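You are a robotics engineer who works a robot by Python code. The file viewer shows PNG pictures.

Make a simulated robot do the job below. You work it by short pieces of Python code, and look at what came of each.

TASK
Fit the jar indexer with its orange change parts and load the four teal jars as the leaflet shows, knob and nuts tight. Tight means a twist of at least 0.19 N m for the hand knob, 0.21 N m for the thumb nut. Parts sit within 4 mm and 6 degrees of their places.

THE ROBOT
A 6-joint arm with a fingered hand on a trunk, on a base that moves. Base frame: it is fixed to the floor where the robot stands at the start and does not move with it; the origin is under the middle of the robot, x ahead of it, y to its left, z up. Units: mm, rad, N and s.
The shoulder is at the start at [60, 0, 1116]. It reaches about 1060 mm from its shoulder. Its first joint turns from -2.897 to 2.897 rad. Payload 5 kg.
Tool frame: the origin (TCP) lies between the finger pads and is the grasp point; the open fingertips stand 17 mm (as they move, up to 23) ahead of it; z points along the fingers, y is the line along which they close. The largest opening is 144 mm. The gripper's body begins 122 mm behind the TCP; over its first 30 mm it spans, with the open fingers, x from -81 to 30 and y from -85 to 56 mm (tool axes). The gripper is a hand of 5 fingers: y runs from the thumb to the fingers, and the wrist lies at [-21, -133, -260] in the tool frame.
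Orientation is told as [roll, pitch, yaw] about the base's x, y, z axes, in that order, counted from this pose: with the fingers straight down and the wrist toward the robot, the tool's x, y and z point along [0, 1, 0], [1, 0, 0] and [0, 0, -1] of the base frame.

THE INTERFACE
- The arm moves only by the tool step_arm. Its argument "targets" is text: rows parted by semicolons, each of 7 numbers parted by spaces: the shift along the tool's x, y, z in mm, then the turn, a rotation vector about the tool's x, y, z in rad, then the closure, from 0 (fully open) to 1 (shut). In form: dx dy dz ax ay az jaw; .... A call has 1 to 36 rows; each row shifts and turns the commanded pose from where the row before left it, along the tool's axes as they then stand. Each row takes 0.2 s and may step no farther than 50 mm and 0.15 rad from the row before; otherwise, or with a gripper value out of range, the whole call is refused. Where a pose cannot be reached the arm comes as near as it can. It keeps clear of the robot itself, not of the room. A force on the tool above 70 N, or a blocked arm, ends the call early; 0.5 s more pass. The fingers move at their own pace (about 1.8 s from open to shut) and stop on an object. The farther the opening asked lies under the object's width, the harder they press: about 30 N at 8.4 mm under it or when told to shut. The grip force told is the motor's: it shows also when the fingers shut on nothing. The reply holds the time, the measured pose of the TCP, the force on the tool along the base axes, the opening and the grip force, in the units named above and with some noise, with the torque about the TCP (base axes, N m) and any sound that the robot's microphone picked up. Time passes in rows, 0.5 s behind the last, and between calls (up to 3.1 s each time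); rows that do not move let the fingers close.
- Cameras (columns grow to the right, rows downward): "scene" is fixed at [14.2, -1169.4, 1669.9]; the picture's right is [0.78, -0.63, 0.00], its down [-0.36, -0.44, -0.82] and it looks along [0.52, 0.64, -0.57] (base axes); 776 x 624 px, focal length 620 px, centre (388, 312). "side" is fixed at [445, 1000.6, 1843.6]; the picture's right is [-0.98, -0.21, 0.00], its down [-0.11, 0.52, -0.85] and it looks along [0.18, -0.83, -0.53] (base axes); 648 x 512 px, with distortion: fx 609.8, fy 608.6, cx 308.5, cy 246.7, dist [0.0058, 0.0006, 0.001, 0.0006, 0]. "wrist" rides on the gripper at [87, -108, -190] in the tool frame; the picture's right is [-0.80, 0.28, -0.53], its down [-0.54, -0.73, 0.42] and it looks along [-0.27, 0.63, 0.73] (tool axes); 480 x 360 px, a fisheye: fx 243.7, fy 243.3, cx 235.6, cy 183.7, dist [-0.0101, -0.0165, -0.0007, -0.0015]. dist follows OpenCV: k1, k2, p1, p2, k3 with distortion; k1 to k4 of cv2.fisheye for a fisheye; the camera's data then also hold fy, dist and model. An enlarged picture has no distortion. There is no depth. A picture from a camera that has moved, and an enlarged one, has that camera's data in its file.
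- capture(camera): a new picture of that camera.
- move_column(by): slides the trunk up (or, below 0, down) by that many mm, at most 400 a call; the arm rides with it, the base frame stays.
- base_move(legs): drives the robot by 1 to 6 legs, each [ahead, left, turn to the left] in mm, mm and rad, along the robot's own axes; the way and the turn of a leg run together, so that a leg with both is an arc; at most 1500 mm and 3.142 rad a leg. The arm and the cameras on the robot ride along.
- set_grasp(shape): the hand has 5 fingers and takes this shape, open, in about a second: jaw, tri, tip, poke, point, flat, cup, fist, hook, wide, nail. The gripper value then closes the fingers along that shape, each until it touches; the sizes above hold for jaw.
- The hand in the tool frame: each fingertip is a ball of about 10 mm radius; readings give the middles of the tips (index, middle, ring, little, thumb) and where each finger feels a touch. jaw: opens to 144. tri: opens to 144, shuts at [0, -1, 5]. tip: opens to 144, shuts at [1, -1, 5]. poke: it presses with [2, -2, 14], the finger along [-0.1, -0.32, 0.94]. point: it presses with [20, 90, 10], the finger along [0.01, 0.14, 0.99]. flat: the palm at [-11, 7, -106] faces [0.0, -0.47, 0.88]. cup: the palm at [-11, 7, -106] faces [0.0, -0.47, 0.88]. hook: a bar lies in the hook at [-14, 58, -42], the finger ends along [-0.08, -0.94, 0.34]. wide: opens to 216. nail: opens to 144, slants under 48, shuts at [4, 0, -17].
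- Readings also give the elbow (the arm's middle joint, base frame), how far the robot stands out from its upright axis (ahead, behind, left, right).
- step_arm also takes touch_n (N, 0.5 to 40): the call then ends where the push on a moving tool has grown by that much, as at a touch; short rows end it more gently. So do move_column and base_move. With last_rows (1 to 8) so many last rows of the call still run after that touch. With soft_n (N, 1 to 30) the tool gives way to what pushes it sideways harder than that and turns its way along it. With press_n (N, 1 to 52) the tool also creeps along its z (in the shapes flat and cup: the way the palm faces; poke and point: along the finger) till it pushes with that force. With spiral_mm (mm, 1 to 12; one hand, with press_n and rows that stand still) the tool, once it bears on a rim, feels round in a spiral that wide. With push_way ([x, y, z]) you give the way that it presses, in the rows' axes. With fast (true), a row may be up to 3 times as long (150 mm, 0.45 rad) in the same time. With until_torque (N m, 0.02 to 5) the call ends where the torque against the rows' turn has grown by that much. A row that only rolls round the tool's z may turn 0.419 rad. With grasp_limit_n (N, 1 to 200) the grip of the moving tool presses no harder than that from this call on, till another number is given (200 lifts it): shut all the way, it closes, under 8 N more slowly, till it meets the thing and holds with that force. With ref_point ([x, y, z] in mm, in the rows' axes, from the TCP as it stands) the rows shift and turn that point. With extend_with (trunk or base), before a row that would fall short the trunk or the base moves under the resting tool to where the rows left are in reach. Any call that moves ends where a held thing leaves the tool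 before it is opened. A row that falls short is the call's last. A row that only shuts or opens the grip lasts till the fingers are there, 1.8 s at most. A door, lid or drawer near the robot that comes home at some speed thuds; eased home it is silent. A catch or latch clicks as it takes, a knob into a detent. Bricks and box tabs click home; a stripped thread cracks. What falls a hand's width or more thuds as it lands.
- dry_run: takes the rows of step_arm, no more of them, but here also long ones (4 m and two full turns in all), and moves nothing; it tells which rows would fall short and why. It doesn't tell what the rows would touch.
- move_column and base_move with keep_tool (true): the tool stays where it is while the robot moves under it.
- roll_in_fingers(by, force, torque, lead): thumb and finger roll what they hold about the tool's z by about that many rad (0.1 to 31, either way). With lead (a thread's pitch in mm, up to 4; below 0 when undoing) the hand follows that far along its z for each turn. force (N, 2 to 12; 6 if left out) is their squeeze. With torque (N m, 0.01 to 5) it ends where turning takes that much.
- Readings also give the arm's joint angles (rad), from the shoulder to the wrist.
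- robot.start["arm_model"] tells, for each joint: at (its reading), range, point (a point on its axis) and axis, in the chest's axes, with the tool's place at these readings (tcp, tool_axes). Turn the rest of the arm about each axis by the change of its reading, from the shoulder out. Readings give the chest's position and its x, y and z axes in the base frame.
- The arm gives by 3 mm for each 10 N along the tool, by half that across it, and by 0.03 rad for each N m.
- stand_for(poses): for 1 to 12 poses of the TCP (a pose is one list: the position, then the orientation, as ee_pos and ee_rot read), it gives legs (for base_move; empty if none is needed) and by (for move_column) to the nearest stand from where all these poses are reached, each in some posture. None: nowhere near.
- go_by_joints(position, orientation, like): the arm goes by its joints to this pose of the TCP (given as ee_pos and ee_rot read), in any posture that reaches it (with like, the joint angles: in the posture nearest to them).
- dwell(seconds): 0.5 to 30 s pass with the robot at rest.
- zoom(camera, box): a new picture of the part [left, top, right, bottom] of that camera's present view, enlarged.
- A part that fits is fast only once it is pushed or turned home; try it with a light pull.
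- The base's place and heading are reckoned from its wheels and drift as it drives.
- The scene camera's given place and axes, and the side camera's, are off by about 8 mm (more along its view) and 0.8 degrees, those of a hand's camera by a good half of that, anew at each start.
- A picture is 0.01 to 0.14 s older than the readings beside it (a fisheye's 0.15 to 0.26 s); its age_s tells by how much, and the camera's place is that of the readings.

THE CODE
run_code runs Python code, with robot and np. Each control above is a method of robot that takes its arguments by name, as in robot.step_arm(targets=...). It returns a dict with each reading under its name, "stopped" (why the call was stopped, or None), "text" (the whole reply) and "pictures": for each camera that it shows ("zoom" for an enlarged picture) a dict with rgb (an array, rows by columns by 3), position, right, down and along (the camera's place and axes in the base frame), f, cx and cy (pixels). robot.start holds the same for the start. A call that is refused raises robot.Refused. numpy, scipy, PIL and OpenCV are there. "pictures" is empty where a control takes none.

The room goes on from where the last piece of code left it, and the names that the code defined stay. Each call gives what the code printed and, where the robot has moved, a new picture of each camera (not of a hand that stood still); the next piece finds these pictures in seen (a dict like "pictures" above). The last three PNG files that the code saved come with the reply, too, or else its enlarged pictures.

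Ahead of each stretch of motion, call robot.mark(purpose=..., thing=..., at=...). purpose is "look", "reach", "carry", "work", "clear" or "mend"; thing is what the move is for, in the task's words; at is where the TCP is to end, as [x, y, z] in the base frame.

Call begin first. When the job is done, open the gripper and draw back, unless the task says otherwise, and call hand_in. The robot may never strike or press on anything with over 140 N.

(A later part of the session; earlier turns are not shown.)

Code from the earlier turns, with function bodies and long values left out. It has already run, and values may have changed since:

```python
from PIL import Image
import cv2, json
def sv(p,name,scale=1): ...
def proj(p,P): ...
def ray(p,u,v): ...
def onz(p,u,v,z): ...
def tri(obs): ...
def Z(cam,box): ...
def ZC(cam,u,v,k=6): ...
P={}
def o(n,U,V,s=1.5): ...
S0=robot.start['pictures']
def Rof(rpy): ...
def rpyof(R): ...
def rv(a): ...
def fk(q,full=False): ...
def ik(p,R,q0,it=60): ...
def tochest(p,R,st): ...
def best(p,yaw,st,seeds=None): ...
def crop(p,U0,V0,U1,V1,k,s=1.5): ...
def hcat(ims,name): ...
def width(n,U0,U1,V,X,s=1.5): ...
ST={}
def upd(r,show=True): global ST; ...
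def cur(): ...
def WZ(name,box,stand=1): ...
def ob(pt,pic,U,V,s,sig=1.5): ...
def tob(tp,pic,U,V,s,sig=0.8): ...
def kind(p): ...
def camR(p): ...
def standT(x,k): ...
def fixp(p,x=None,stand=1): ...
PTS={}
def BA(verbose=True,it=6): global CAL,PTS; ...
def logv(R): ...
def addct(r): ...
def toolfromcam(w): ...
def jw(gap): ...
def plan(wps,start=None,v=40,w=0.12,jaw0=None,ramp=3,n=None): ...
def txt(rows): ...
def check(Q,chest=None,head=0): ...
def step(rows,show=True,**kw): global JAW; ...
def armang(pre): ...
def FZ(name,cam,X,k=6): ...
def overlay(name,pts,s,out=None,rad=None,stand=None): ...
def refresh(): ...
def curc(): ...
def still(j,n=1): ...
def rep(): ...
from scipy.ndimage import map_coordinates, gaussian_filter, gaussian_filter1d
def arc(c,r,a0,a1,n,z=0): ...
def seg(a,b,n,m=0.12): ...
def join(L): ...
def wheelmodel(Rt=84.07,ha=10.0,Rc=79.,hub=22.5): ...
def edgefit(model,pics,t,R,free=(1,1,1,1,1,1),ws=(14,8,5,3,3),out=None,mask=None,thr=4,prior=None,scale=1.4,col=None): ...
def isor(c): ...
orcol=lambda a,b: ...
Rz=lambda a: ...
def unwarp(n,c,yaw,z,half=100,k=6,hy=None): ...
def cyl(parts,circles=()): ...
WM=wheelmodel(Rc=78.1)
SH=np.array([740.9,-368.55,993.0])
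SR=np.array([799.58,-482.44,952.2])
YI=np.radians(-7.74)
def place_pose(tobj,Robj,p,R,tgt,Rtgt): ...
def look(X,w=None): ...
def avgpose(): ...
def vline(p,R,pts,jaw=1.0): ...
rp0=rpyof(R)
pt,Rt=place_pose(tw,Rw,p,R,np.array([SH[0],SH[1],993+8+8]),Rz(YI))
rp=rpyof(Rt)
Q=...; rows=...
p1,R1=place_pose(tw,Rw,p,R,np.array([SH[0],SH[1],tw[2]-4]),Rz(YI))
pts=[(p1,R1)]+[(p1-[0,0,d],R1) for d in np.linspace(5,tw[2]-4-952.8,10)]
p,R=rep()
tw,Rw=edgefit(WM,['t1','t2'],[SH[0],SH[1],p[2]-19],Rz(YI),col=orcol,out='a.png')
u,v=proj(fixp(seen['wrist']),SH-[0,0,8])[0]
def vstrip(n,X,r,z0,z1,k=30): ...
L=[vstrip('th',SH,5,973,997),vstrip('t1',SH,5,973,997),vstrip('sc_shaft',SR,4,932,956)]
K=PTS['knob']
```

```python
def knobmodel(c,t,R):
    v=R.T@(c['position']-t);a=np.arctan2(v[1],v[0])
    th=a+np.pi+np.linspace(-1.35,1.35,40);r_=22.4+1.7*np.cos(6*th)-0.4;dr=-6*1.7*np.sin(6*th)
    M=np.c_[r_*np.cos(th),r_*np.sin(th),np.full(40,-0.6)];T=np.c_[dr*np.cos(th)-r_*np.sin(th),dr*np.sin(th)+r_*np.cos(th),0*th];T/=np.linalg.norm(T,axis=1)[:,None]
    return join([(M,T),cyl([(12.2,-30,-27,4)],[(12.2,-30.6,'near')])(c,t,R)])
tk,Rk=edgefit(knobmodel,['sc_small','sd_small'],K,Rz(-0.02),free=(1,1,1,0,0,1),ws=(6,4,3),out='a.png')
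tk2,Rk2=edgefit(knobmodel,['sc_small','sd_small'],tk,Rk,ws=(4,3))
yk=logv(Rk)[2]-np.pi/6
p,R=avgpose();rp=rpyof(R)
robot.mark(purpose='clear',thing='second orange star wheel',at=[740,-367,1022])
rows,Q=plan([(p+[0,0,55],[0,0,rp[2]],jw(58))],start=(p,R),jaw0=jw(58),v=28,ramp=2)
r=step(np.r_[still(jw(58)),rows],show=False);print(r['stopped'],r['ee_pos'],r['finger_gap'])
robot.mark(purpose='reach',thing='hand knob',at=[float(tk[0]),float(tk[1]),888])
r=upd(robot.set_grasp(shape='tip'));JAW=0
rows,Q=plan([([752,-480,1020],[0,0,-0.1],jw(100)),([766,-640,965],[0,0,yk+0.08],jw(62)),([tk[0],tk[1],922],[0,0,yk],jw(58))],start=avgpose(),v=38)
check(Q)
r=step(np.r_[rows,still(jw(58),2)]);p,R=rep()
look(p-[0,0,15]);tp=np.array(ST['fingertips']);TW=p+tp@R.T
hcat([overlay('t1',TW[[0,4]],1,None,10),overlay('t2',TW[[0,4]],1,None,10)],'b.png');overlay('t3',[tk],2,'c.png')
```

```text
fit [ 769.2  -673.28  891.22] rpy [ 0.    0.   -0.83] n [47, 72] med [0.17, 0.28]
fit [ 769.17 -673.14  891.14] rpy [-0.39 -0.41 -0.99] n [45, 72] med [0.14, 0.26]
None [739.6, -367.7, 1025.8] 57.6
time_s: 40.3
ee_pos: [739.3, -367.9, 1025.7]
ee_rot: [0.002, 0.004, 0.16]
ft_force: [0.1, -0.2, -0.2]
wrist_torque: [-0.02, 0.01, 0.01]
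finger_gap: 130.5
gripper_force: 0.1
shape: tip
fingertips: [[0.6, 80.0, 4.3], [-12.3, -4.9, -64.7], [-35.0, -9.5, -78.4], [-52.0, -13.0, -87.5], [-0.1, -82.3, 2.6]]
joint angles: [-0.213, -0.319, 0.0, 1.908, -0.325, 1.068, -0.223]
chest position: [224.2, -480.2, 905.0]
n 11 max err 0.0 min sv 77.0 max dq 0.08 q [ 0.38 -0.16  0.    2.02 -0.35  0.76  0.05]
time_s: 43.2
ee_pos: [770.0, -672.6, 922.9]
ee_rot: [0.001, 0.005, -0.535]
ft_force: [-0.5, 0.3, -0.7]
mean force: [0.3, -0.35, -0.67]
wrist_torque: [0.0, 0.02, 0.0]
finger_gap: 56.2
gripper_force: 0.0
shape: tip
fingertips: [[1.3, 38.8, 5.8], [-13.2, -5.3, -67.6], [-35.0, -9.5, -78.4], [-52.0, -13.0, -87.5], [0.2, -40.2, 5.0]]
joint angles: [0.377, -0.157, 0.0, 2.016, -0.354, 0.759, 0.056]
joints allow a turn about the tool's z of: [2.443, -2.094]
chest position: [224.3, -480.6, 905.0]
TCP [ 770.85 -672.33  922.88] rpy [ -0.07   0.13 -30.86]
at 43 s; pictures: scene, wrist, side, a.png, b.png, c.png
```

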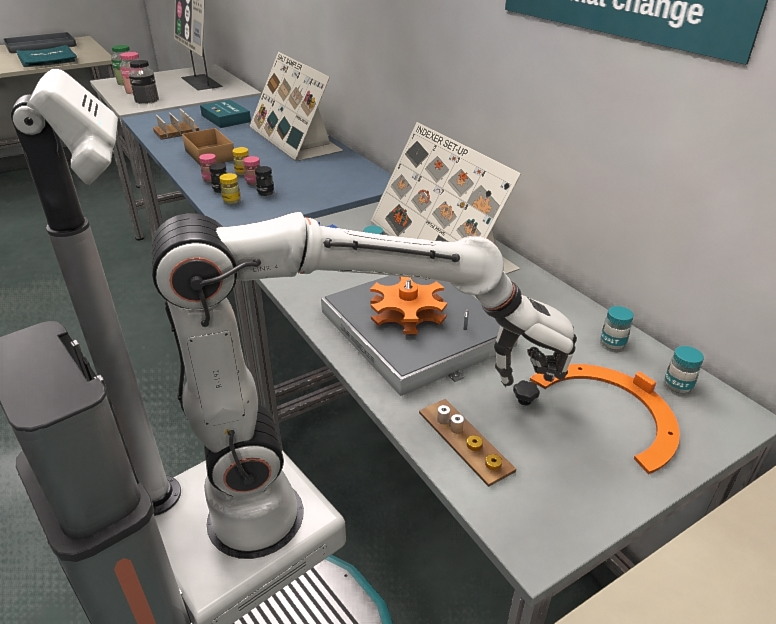

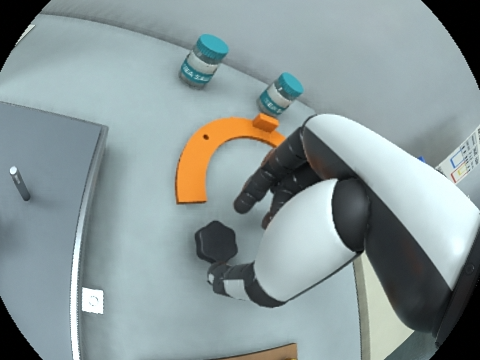

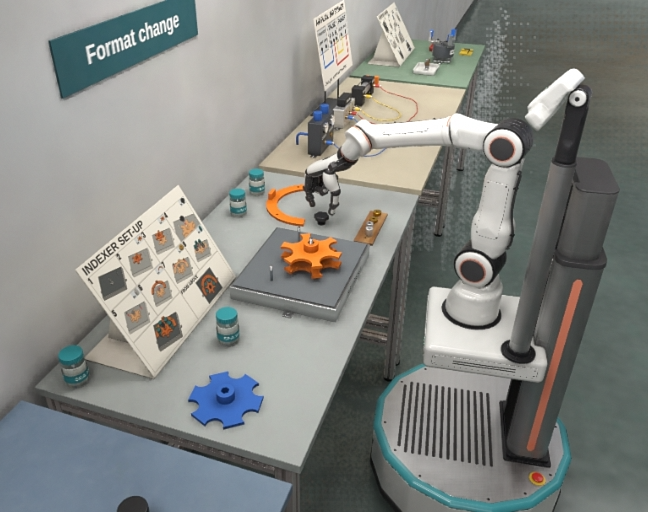

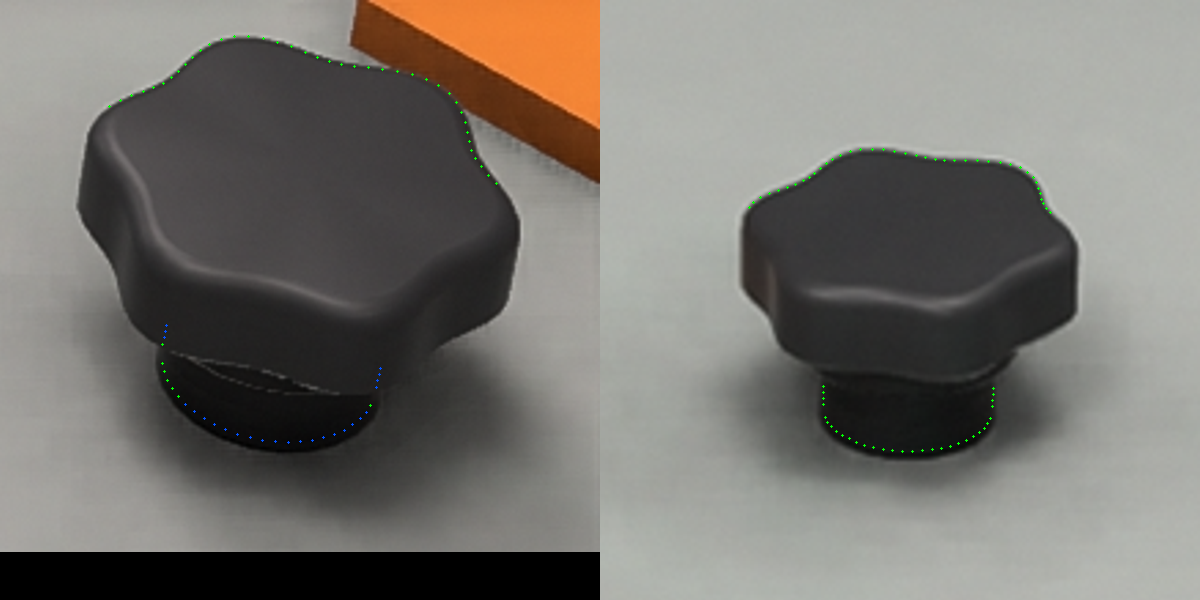

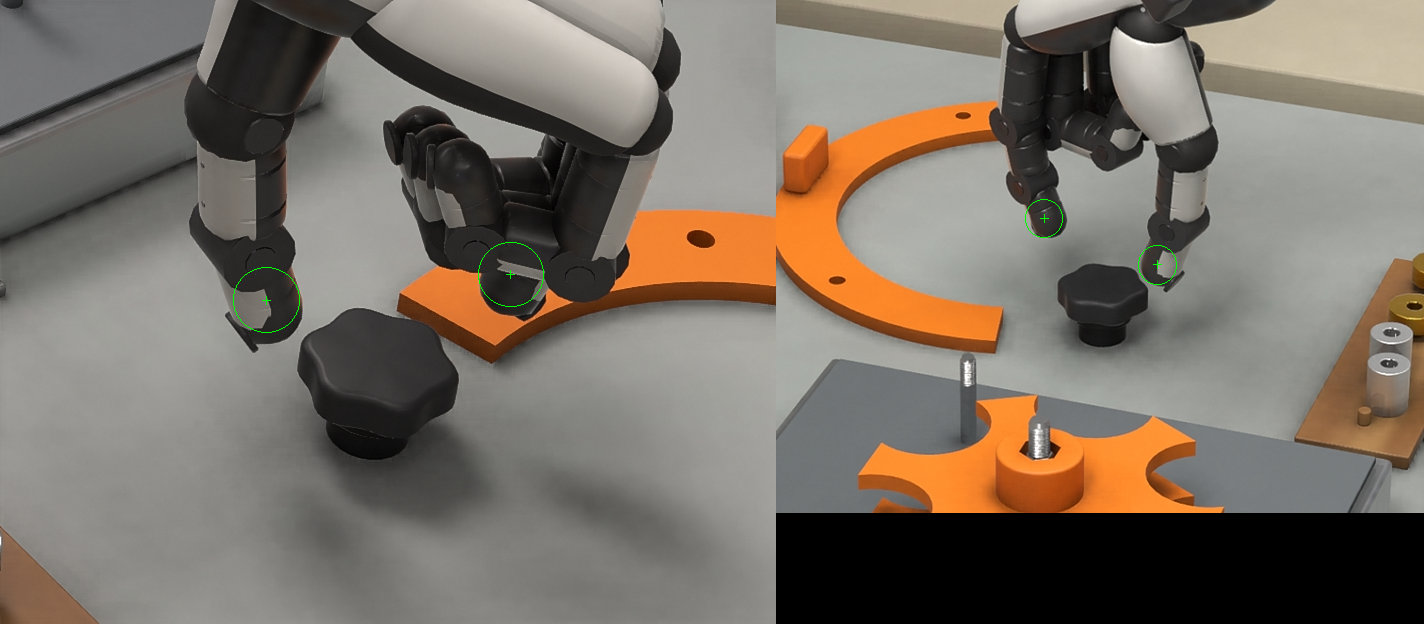

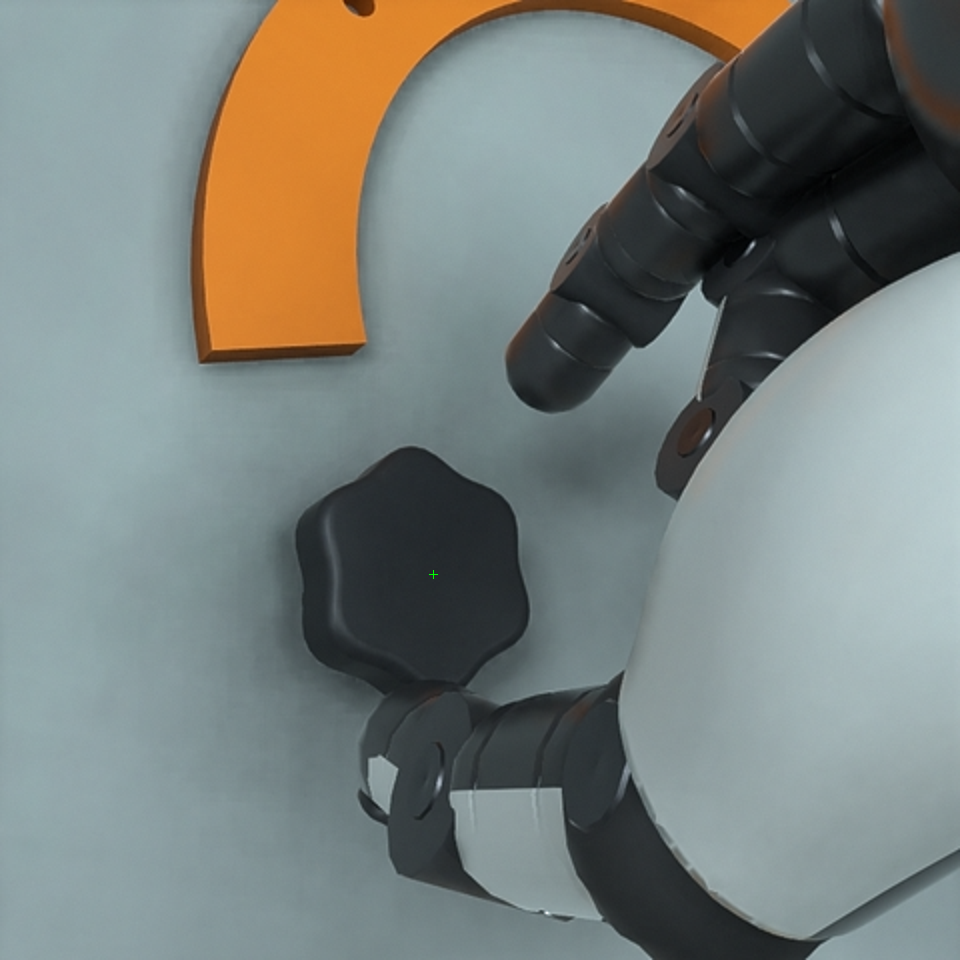

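```python
def knobmodel(c,t,R):
    v=R.T@(c['position']-t);a=np.arctan2(v[1],v[0])
    th=a+np.pi+np.linspace(-1.35,1.35,40);r_=22.4+1.7*np.cos(6*th)-0.4;dr=-6*1.7*np.sin(6*th)
    M=np.c_[r_*np.cos(th),r_*np.sin(th),np.full(40,-0.6)];T=np.c_[dr*np.cos(th)-r_*np.sin(th),dr*np.sin(th)+r_*np.cos(th),0*th];T/=np.linalg.norm(T,axis=1)[:,None]
    if kind0(c)==2: return M,T
    return join([(M,T),cyl([(12.4,-31,-28,4)],[(12.4,-31.7,'near')])(c,t,R)])
def kind0(c):
    return 0 if np.linalg.norm(c['position']-S0['scene']['position'])<50 else 1 if np.linalg.norm(c['position']-S0['side']['position'])<50 else 2
tk,Rk=edgefit(knobmodel,['sc_small','sd_small'],tk,Rk,free=(1,1,1,0,0,1),ws=(4,3,3),thr=2)
Rg=Rof([0,0,yk]);g=tk-Rg@[0.7,-0.7,0];g[2]=890.3
rows,Q=plan([(g+[0,0,14],[0,0,yk],jw(56)),(g,[0,0,yk],jw(53))],start=avgpose(),v=14,ramp=2)
r=step(np.r_[rows,still(jw(53),1),still(1.0)],grasp_limit_n=16)
p,R=rep();look(tk-[0,0,5])
tk1,Rk1=edgefit(knobmodel,['t1','t2'],tk,Rk,ws=(8,5,3,3),thr=2,out='a.png');sv(P['t3'],'b.png',2)
```

```text
fit [ 769.23 -673.35  891.08] rpy [ 0.    0.   -0.93] n [68, 72] med [0.24, 0.14]
time_s: 45.8
ee_pos: [768.3, -675.5, 889.6]
ee_rot: [-0.003, -0.003, -0.545]
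ft_force: [-0.1, 0.3, -0.5]
mean force: [-0.17, 0.2, 0.16]
wrist_torque: [-0.01, 0.04, 0.0]
finger_gap: 40.9
gripper_force: 16.2
shape: tip
fingertips: [[0.3, 29.2, 5.2], [-11.1, -6.4, -76.3], [-34.4, -9.9, -85.7], [-50.8, -9.9, -94.1], [0.4, -31.9, 3.2]]
touch: [[0.4, 21.7, 6.0], -, -, -, [1.2, -23.0, 5.1]]
joint angles: [0.377, -0.14, 0.0, 2.084, -0.363, 0.653, 0.131]
joints allow a turn about the tool's z of: [2.793, 0.0]
chest position: [224.4, -480.6, 905.0]
TCP [ 768.51 -674.43  889.04] rpy [ -0.14  -0.33 -31.27]
fit [ 769.04 -672.4   891.03] rpy [-1.74 -0.12 -1.17] n [59, 70] med [0.25, 0.13]
at 46 s; pictures: scene, wrist, side, a.png, b.png
```

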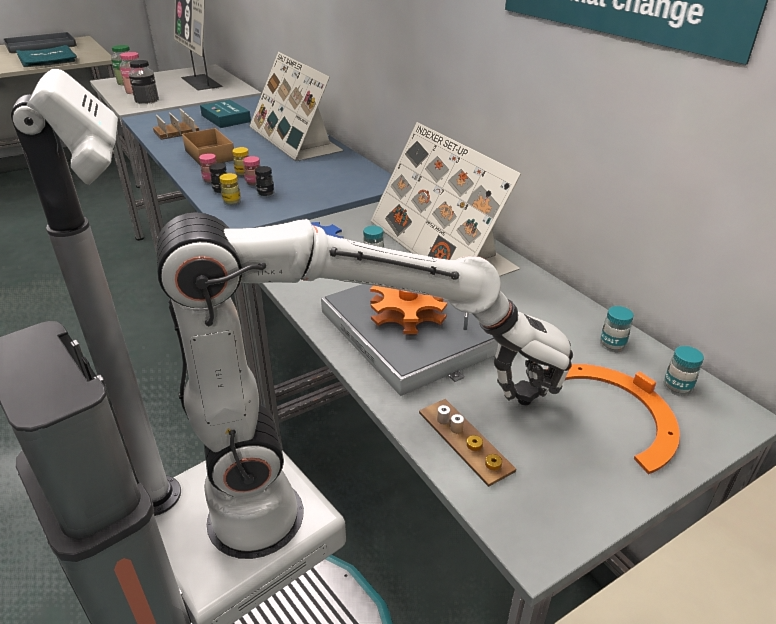

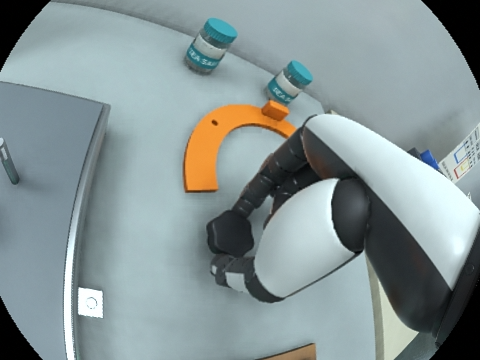

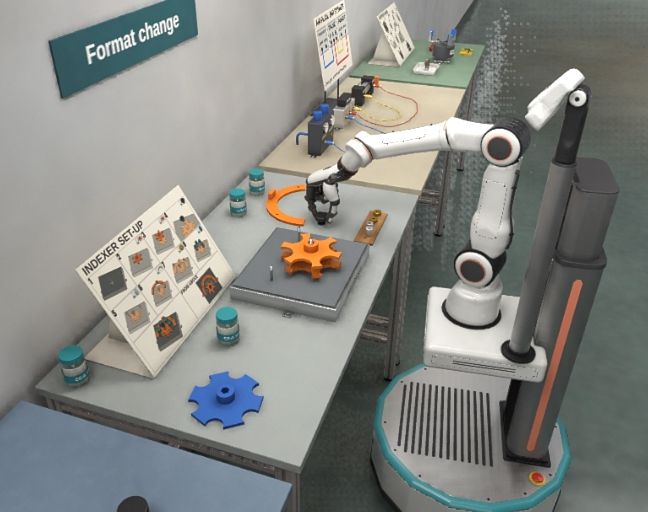

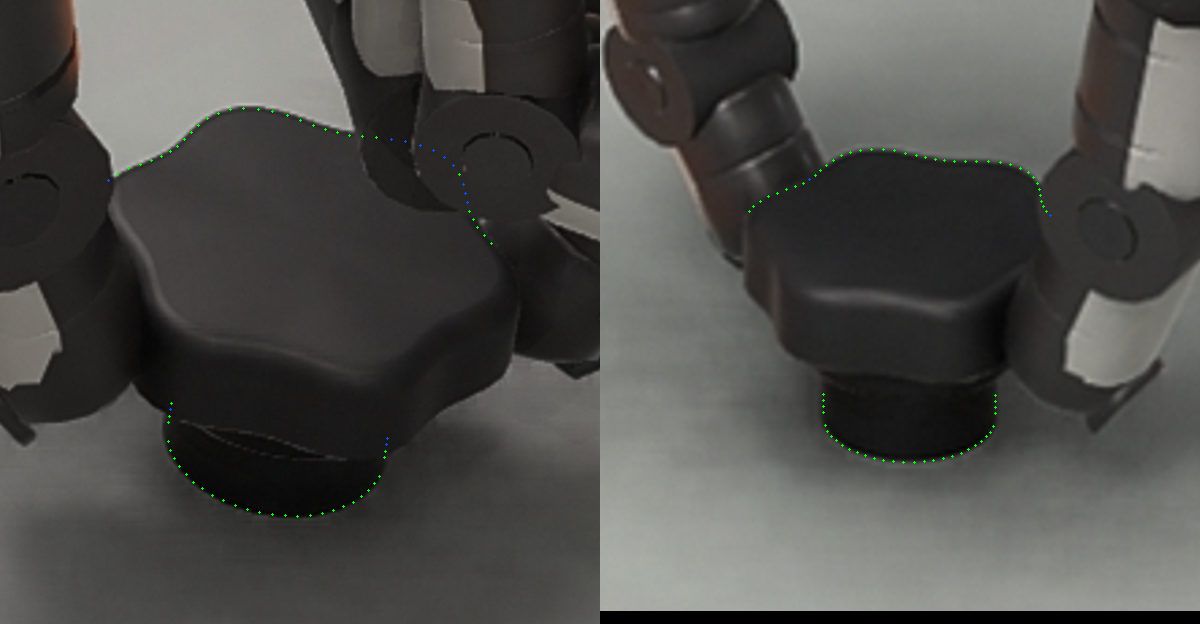

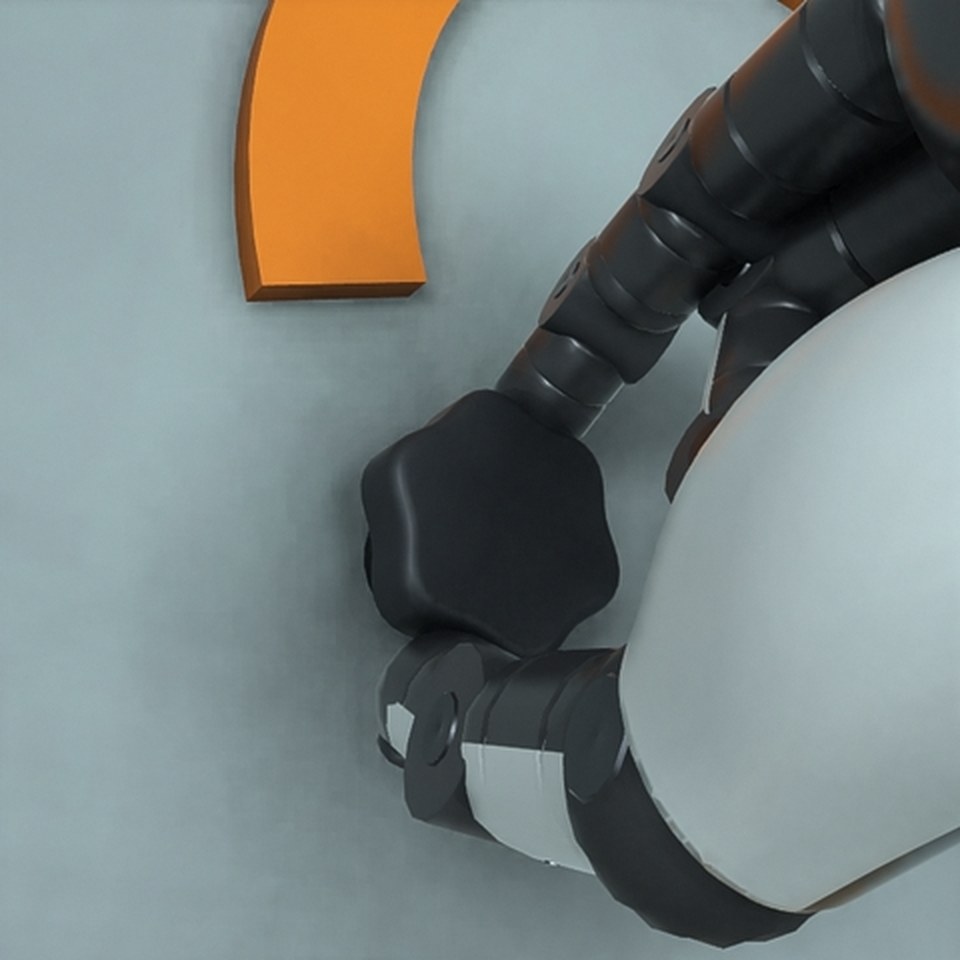

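```python
p,R=avgpose();rp0=rpyof(R)
tk1,Rk1=edgefit(knobmodel,['t1','t2'],tk,Rk,free=(1,1,1,0,0,1),ws=(5,3,3),thr=2)
inT=R.T@(tk1-p);RinT=R.T@Rk1;print(inT)
Rt=Rof([0,0,0.1]);pt=np.array([SH[0],SH[1],993+32+6])-Rt@inT
rows,Q=plan([(p+[0,0,40],[0,0,rp0[2]],1),([762,-590,1000],[0,0,-0.35],1),([747,-440,1042],[0,0,-0.02],1),(pt,[0,0,0.1],1)],start=(p,R),v=35,w=0.1)
check(Q)
robot.mark(purpose='carry',thing='hand knob',at=[740,-368,1020])
r=step(np.r_[rows,still(1,2)]);p,R=avgpose();print(p,np.degrees(rpyof(R)))
look([SH[0],SH[1],1010])
tk2,Rk2=edgefit(knobmodel,['t1','t2'],p+R@inT,R@RinT,ws=(10,6,4,3,3),thr=2,out='a.png');sv(P['t3'],'b.png',2)
print('bottom',tk2+Rk2@[0,0,-32]-SH)
```

```text
fit [ 769.07 -673.06  891.09] rpy [ 0.    0.   -0.65] n [61, 69] med [0.24, 0.15]
[ 1.97 -0.42 -1.78]
n 13 max err 0.0 min sv 72.0 max dq 0.09 q [-0.22 -0.33  0.    1.9  -0.38  1.08 -0.14]
time_s: 49.0
ee_pos: [740.9, -372.3, 1028.8]
ee_rot: [0.003, 0.0, 0.097]
ft_force: [-0.2, 0.0, -1.1]
mean force: [0.2, 0.43, -0.29]
wrist_torque: [0.0, 0.03, 0.01]
finger_gap: 41.1
gripper_force: 15.7
shape: tip
fingertips: [[0.3, 29.2, 5.2], [-11.8, -3.6, -82.8], [-35.2, -7.5, -92.6], [-52.1, -9.1, -100.0], [1.0, -30.9, 3.9]]
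touch: [[0.3, 22.4, 5.8], -, -, -, [0.9, -23.2, 5.3]]
joint angles: [-0.222, -0.326, 0.0, 1.906, -0.38, 1.079, -0.138]
joints allow a turn about the tool's z of: [1.92, -1.92]
chest position: [224.2, -480.2, 905.0]
[ 740.35 -372.05 1029.58] [ 0.16 -0.1   5.65]
fit [ 739.43 -368.96 1032.41] rpy [-0.69 -0.55 36.18] n [68, 72] med [0.17, 0.12]
bottom [-0.99 -0.54  7.42]
at 49 s; pictures: scene, wrist, side, a.png, b.png
```

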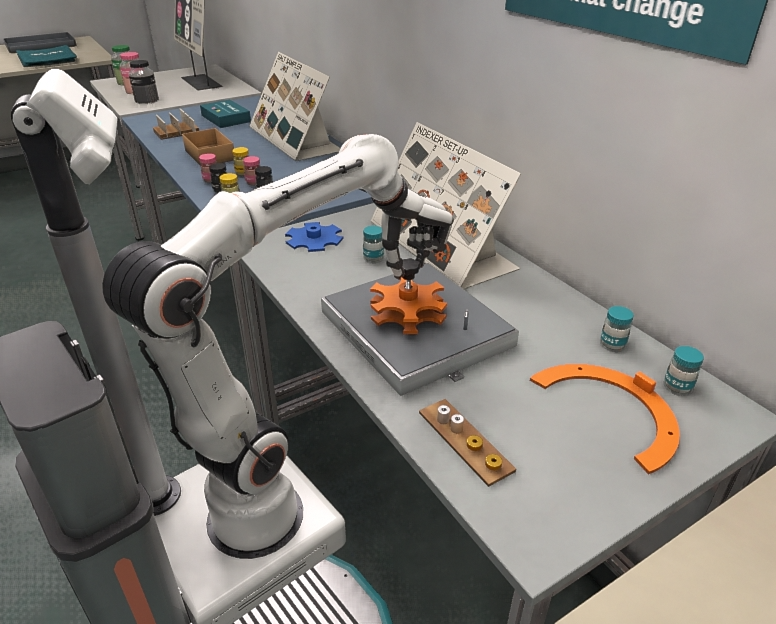

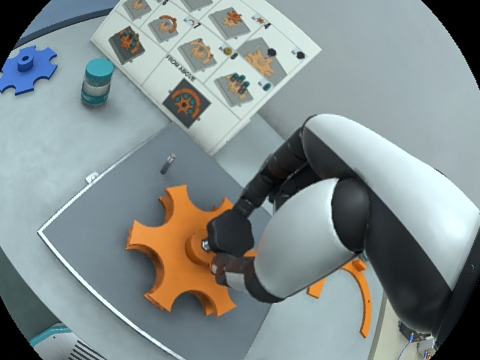

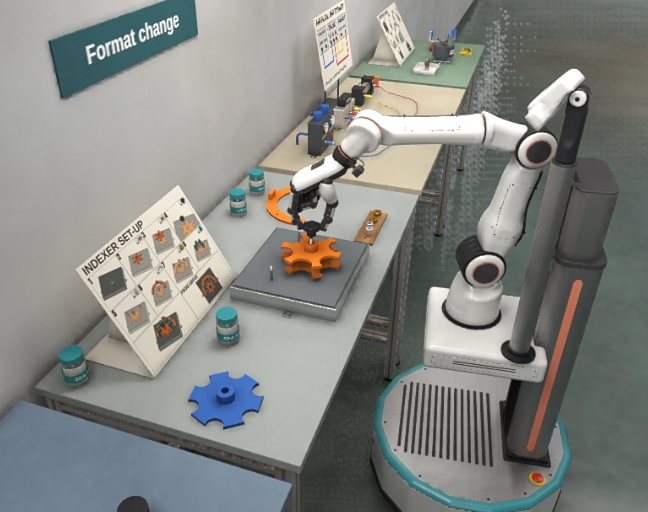

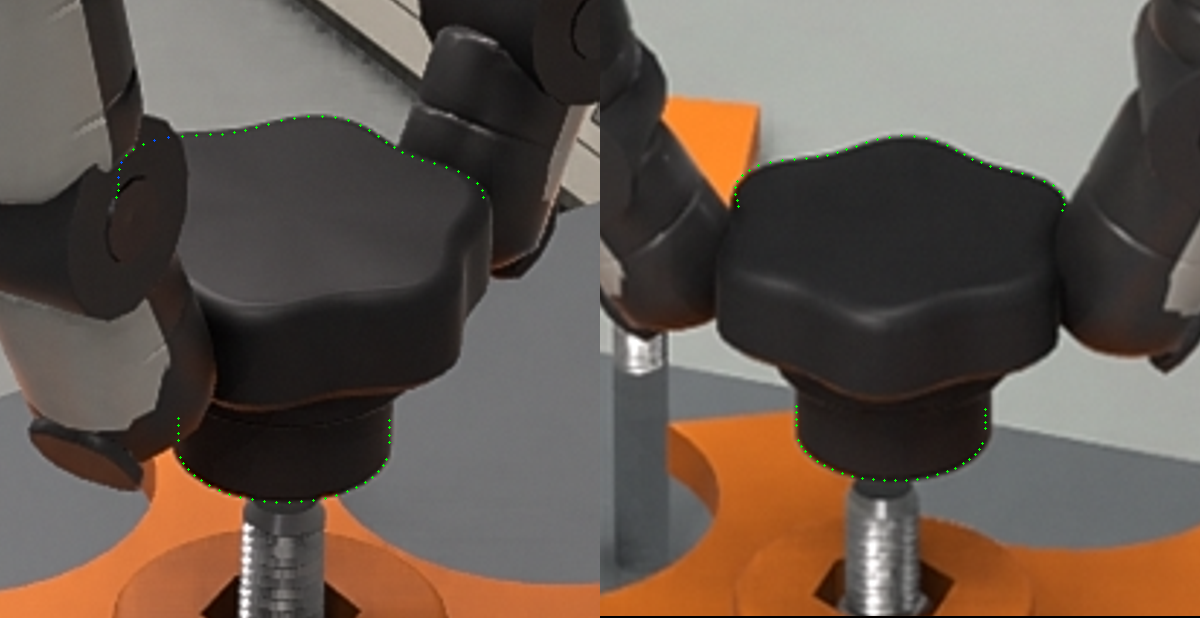

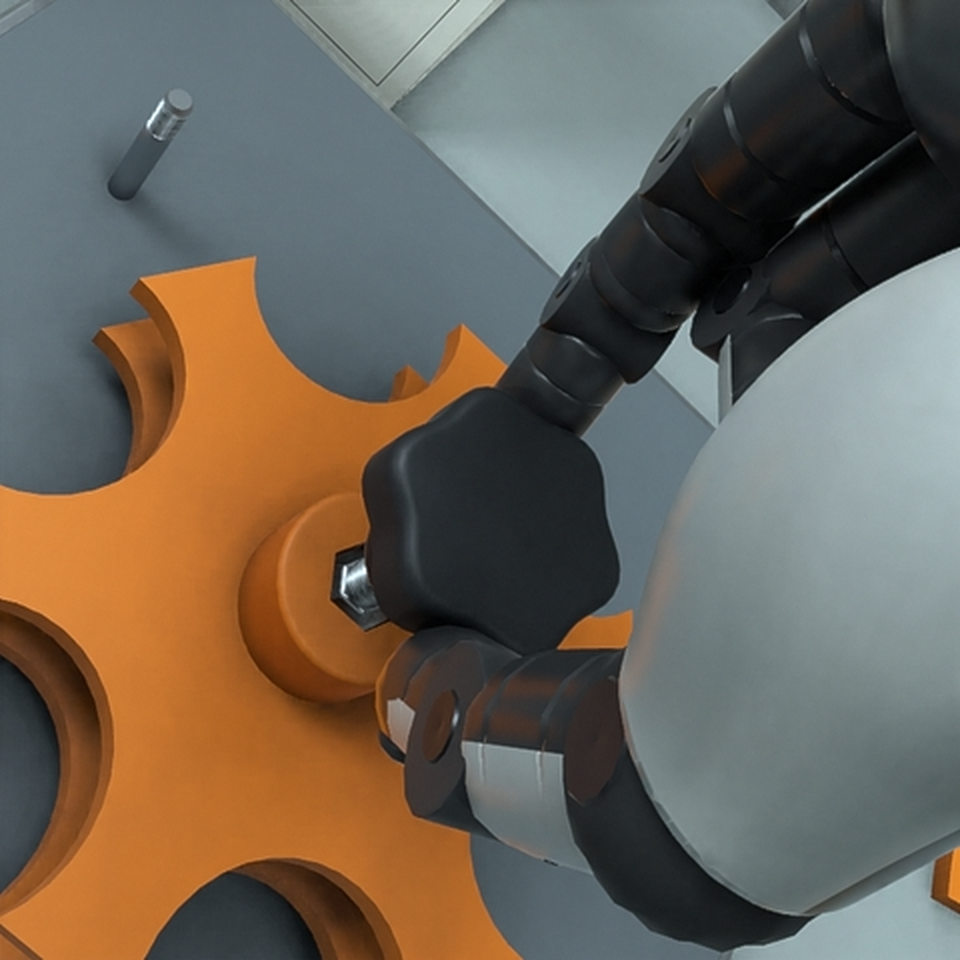

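```python
b=tk2+Rk2@[0,0,-32]
d=np.array([740.8-b[0],-368.6-b[1],0])
p1=p+d-[0,0,3]
pts=[(p1,R)]+[(p1-[0,0,k],R) for k in np.arange(2,17,2.)]
r=step(vline(p,R,pts),touch_n=4)
p,R=avgpose();print(p,np.degrees(rpyof(R)))
look([SH[0],SH[1],1000])
tk3,Rk3=edgefit(knobmodel,['t1','t2'],[740.8,-368.6,p[2]+2.5],Rk2,ws=(10,6,4,3,3),thr=2,out='a.png');sv(P['t3'],'b.png',2)
print('bottom',tk3+Rk3@[0,0,-32]-SH)
```

```text
time_s: 51.1
ee_pos: [741.8, -371.7, 1010.6]
ee_rot: [0.004, -0.001, 0.097]
ft_force: [-0.8, -1.2, -0.6]
wrist_torque: [-0.02, 0.02, 0.03]
finger_gap: 41.1
gripper_force: 15.3
shape: tip
fingertips: [[0.3, 29.2, 5.2], [-11.8, -3.6, -82.8], [-35.2, -7.5, -92.6], [-52.1, -9.1, -100.0], [0.2, -30.7, 3.9]]
touch: [[0.1, 21.5, 5.9], -, -, -, [1.0, -23.9, 4.9]]
joint angles: [-0.223, -0.326, 0.0, 1.953, -0.367, 1.021, -0.113]
joints allow a turn about the tool's z of: [2.094, -1.92]
chest position: [224.3, -480.2, 905.0]
[ 742.21 -370.9  1010.02] [ 0.25 -0.09  5.65]
fit [ 740.66 -368.03 1013.82] rpy [-0.42 -0.34 36.24] n [61, 71] med [0.19, 0.12]
bottom [  0.05   0.44 -11.18]
at 51 s; pictures: scene, wrist, side, a.png, b.png
```

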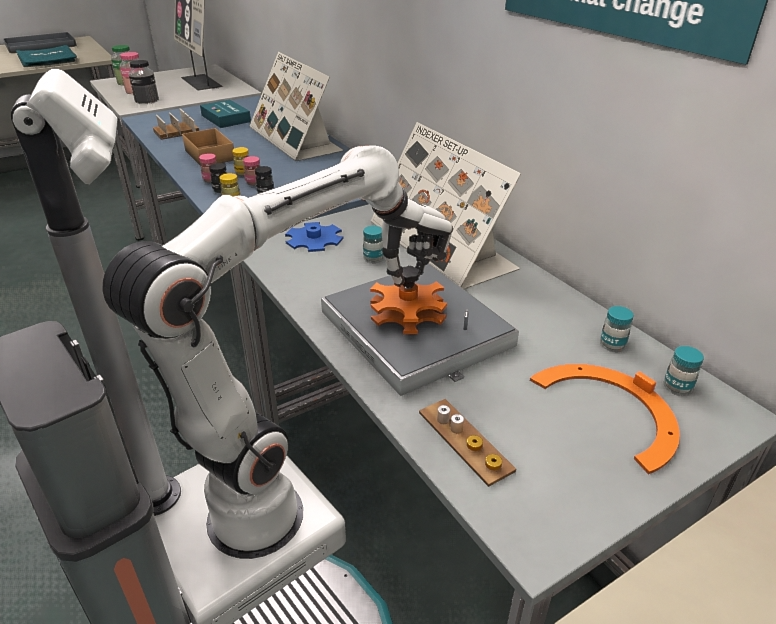

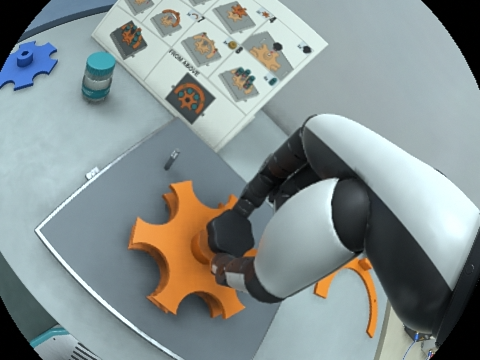

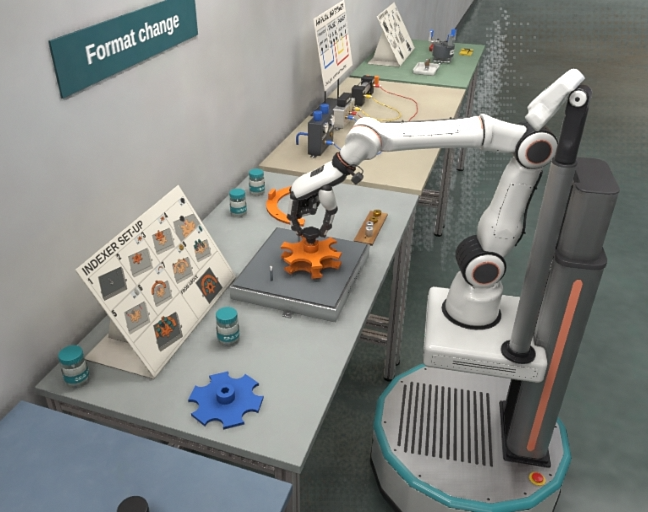

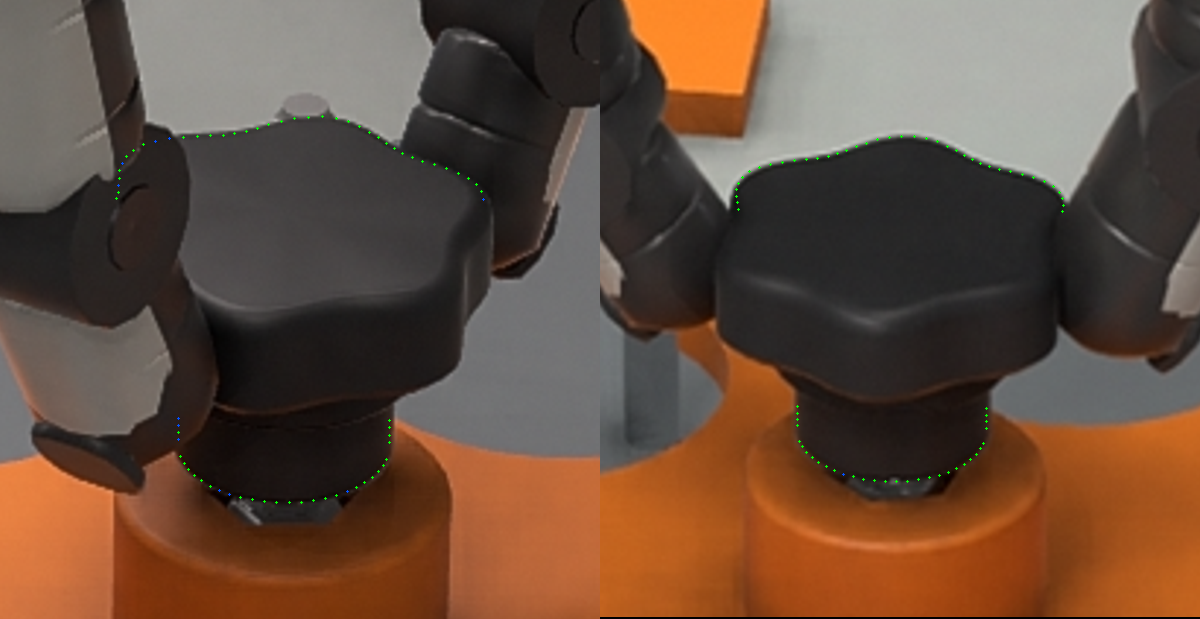

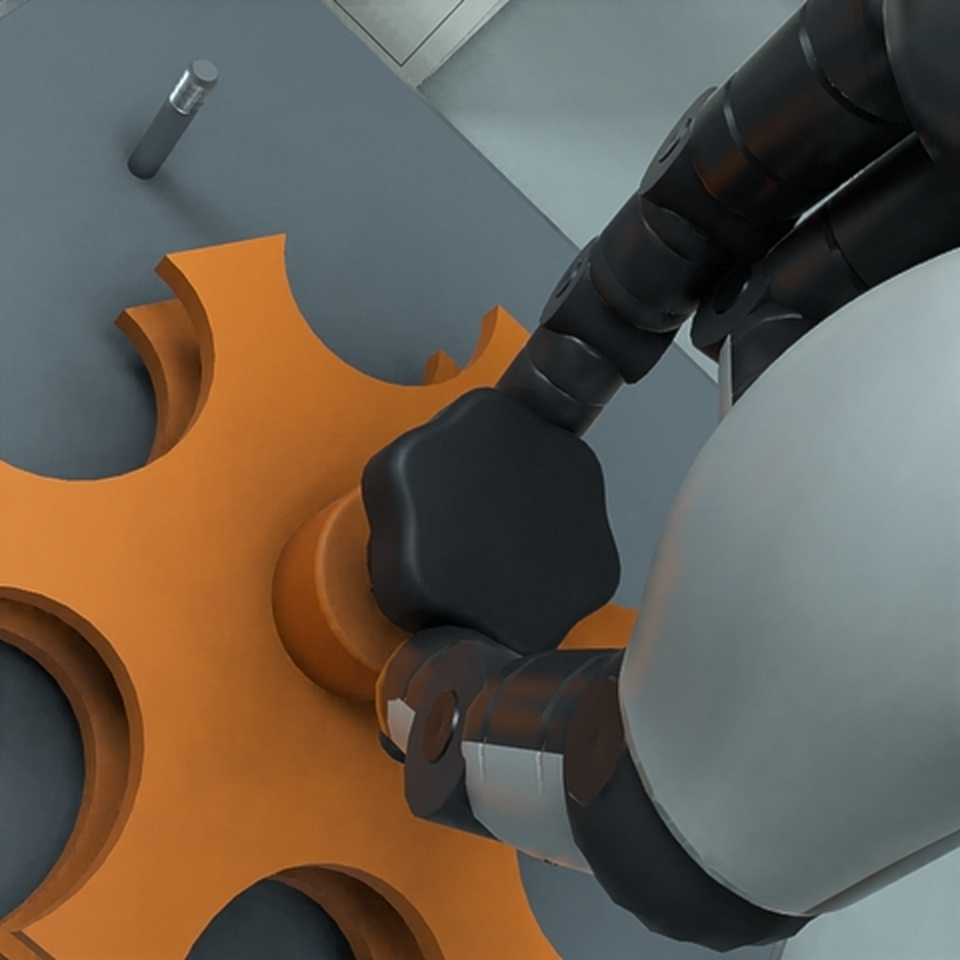

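```python
pts=[(p-[0,0,k],R) for k in np.arange(1,7,1.)]
r=step(vline(p,R,pts),touch_n=3.5)
p,R=avgpose();print(p,np.degrees(rpyof(R)))
def kfit(out='a.png'):
    global tk3,Rk3
    look([SH[0],SH[1],995]);best_=None
    import io,contextlib
    res=[]
    for y in np.radians(np.arange(0,60,10)):
        with contextlib.redirect_stdout(io.StringIO()) as f:
            t_,R_=edgefit(knobmodel,['t1','t2'],[740.8,-368.6,tk3[2]],Rz(y),free=(0,0,1,0,0,1),ws=(8,6,4,4),thr=2)
        s_=f.getvalue();res.append((sum(eval(s_.split('med')[1]))-0.01*sum(eval(s_.split(' n ')[1].split('med')[0])),t_,R_))
    _,t_,R_=min(res,key=lambda x:x[0])
    tk3,Rk3=edgefit(knobmodel,['t1','t2'],t_,R_,ws=(5,4,3,3),thr=2,out=out)
    print('bottom over hub',tk3+Rk3@[0,0,-32]-[SH[0],SH[1],976.7])
kfit()
```

```text
time_s: 52.2
ee_pos: [741.8, -371.5, 1010.4]
ee_rot: [0.004, -0.001, 0.097]
ft_force: [-0.6, -0.8, 1.7]
wrist_torque: [-0.01, 0.04, -0.01]
finger_gap: 41.4
gripper_force: 16.3
shape: tip
fingertips: [[0.3, 29.2, 5.2], [-11.8, -3.6, -82.8], [-35.2, -7.5, -92.6], [-52.1, -9.1, -100.0], [0.2, -30.7, 3.9]]
touch: [[-0.2, 21.5, 6.5], -, -, -, [1.5, -23.0, 5.0]]
joint angles: [-0.223, -0.326, 0.0, 1.953, -0.367, 1.021, -0.112]
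joints allow a turn about the tool's z of: [2.094, -1.92]
chest position: [224.1, -480.3, 905.0]
stopped in row 3: the force on the tool changed by as much as was asked; the commanded pose now lies on the row's line, as far along as the tool got
[ 742.24 -370.69 1009.83] [ 0.25 -0.1   5.66]
fit [ 740.36 -367.96 1013.  ] rpy [-1.37 -0.69 37.29] n [66, 71] med [0.18, 0.11]
bottom over hub [0.23 0.22 4.31]
at 52 s; pictures: scene, wrist, side, a.png
```

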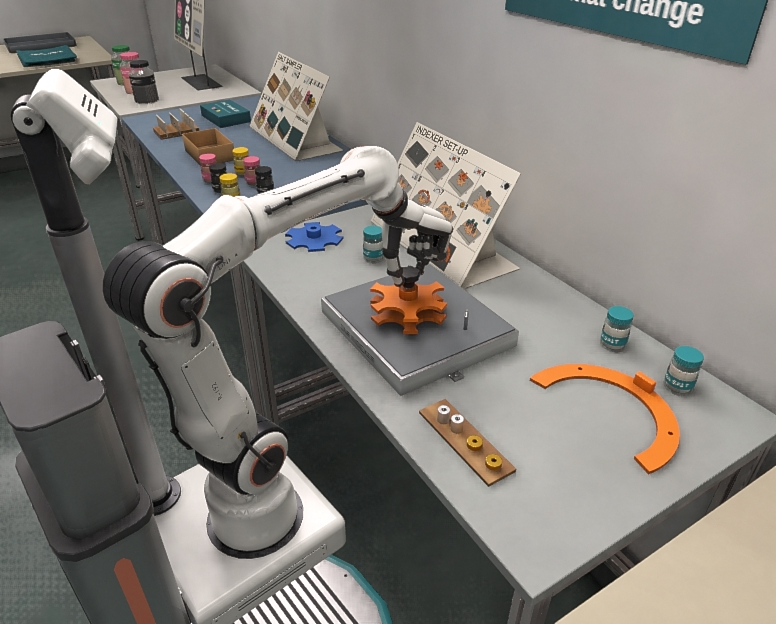

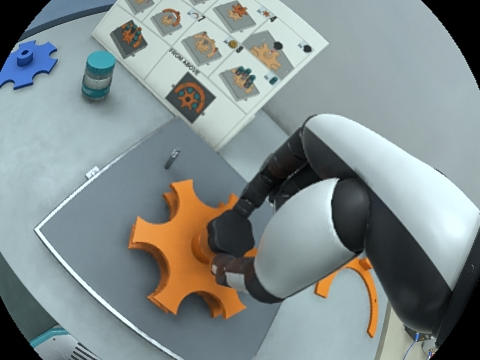

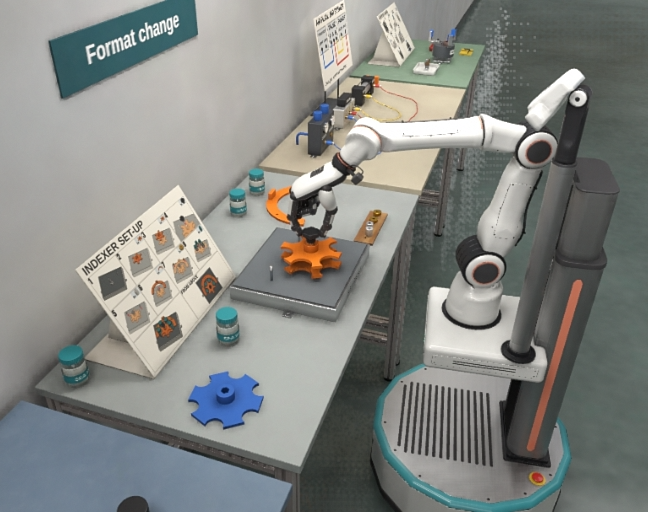

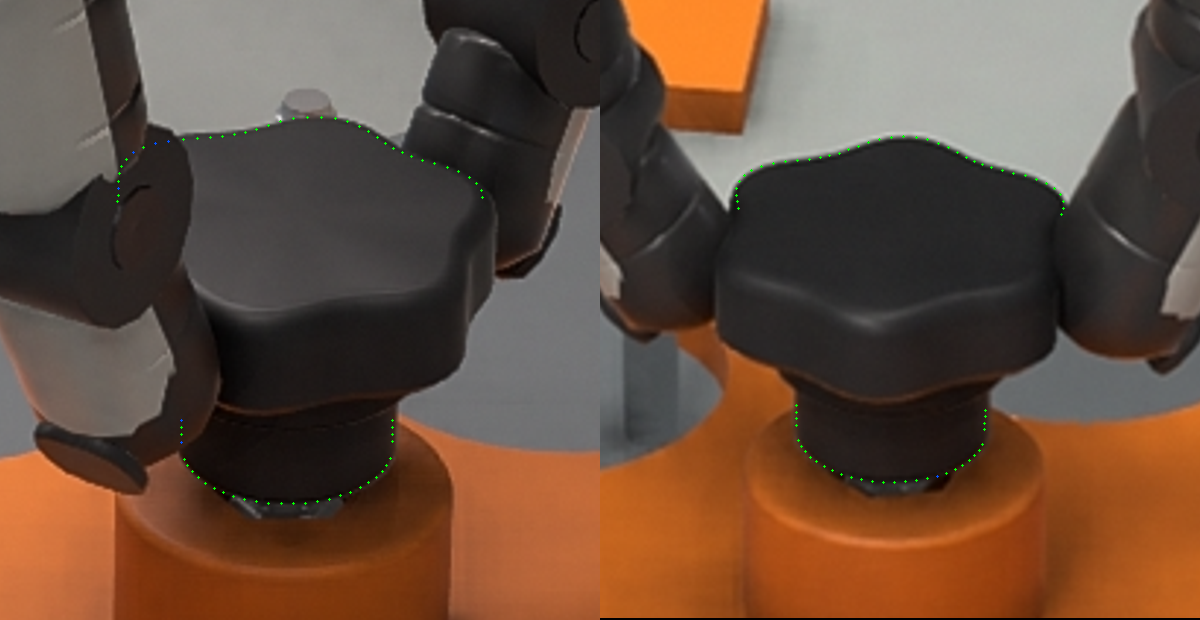

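```python
robot.mark(purpose='work',thing='hand knob',at=[742,-371,1006])
r=upd(robot.roll_in_fingers(by=6.3,force=8,torque=0.3,lead=1.5))
kfit();sv(P['t3'],'b.png',2)
```

```text
time_s: 72.7
ee_pos: [742.3, -370.4, 1008.8]
ee_rot: [0.004, -0.001, 0.097]
ft_force: [-0.1, -0.4, 0.3]
wrist_torque: [0.02, 0.0, 0.03]
finger_gap: 45.6
gripper_force: 0.2
shape: tip
fingertips: [[12.2, 30.7, 6.2], [-12.3, -5.2, -71.7], [-35.6, -10.1, -83.0], [-51.9, -10.5, -91.6], [-10.3, -32.7, 3.6]]
joint angles: [-0.223, -0.328, 0.0, 1.957, -0.365, 1.018, -0.11]
chest position: [224.1, -480.2, 905.0]
fingers rolled: 6.301
strokes: 10
fit [ 739.92 -367.72 1010.75] rpy [-1.07 -2.49 -8.7 ] n [56, 72] med [0.13, 0.12]
bottom over hub [0.3  0.03 2.09]
at 73 s; pictures: scene, wrist, side, a.png, b.png
```

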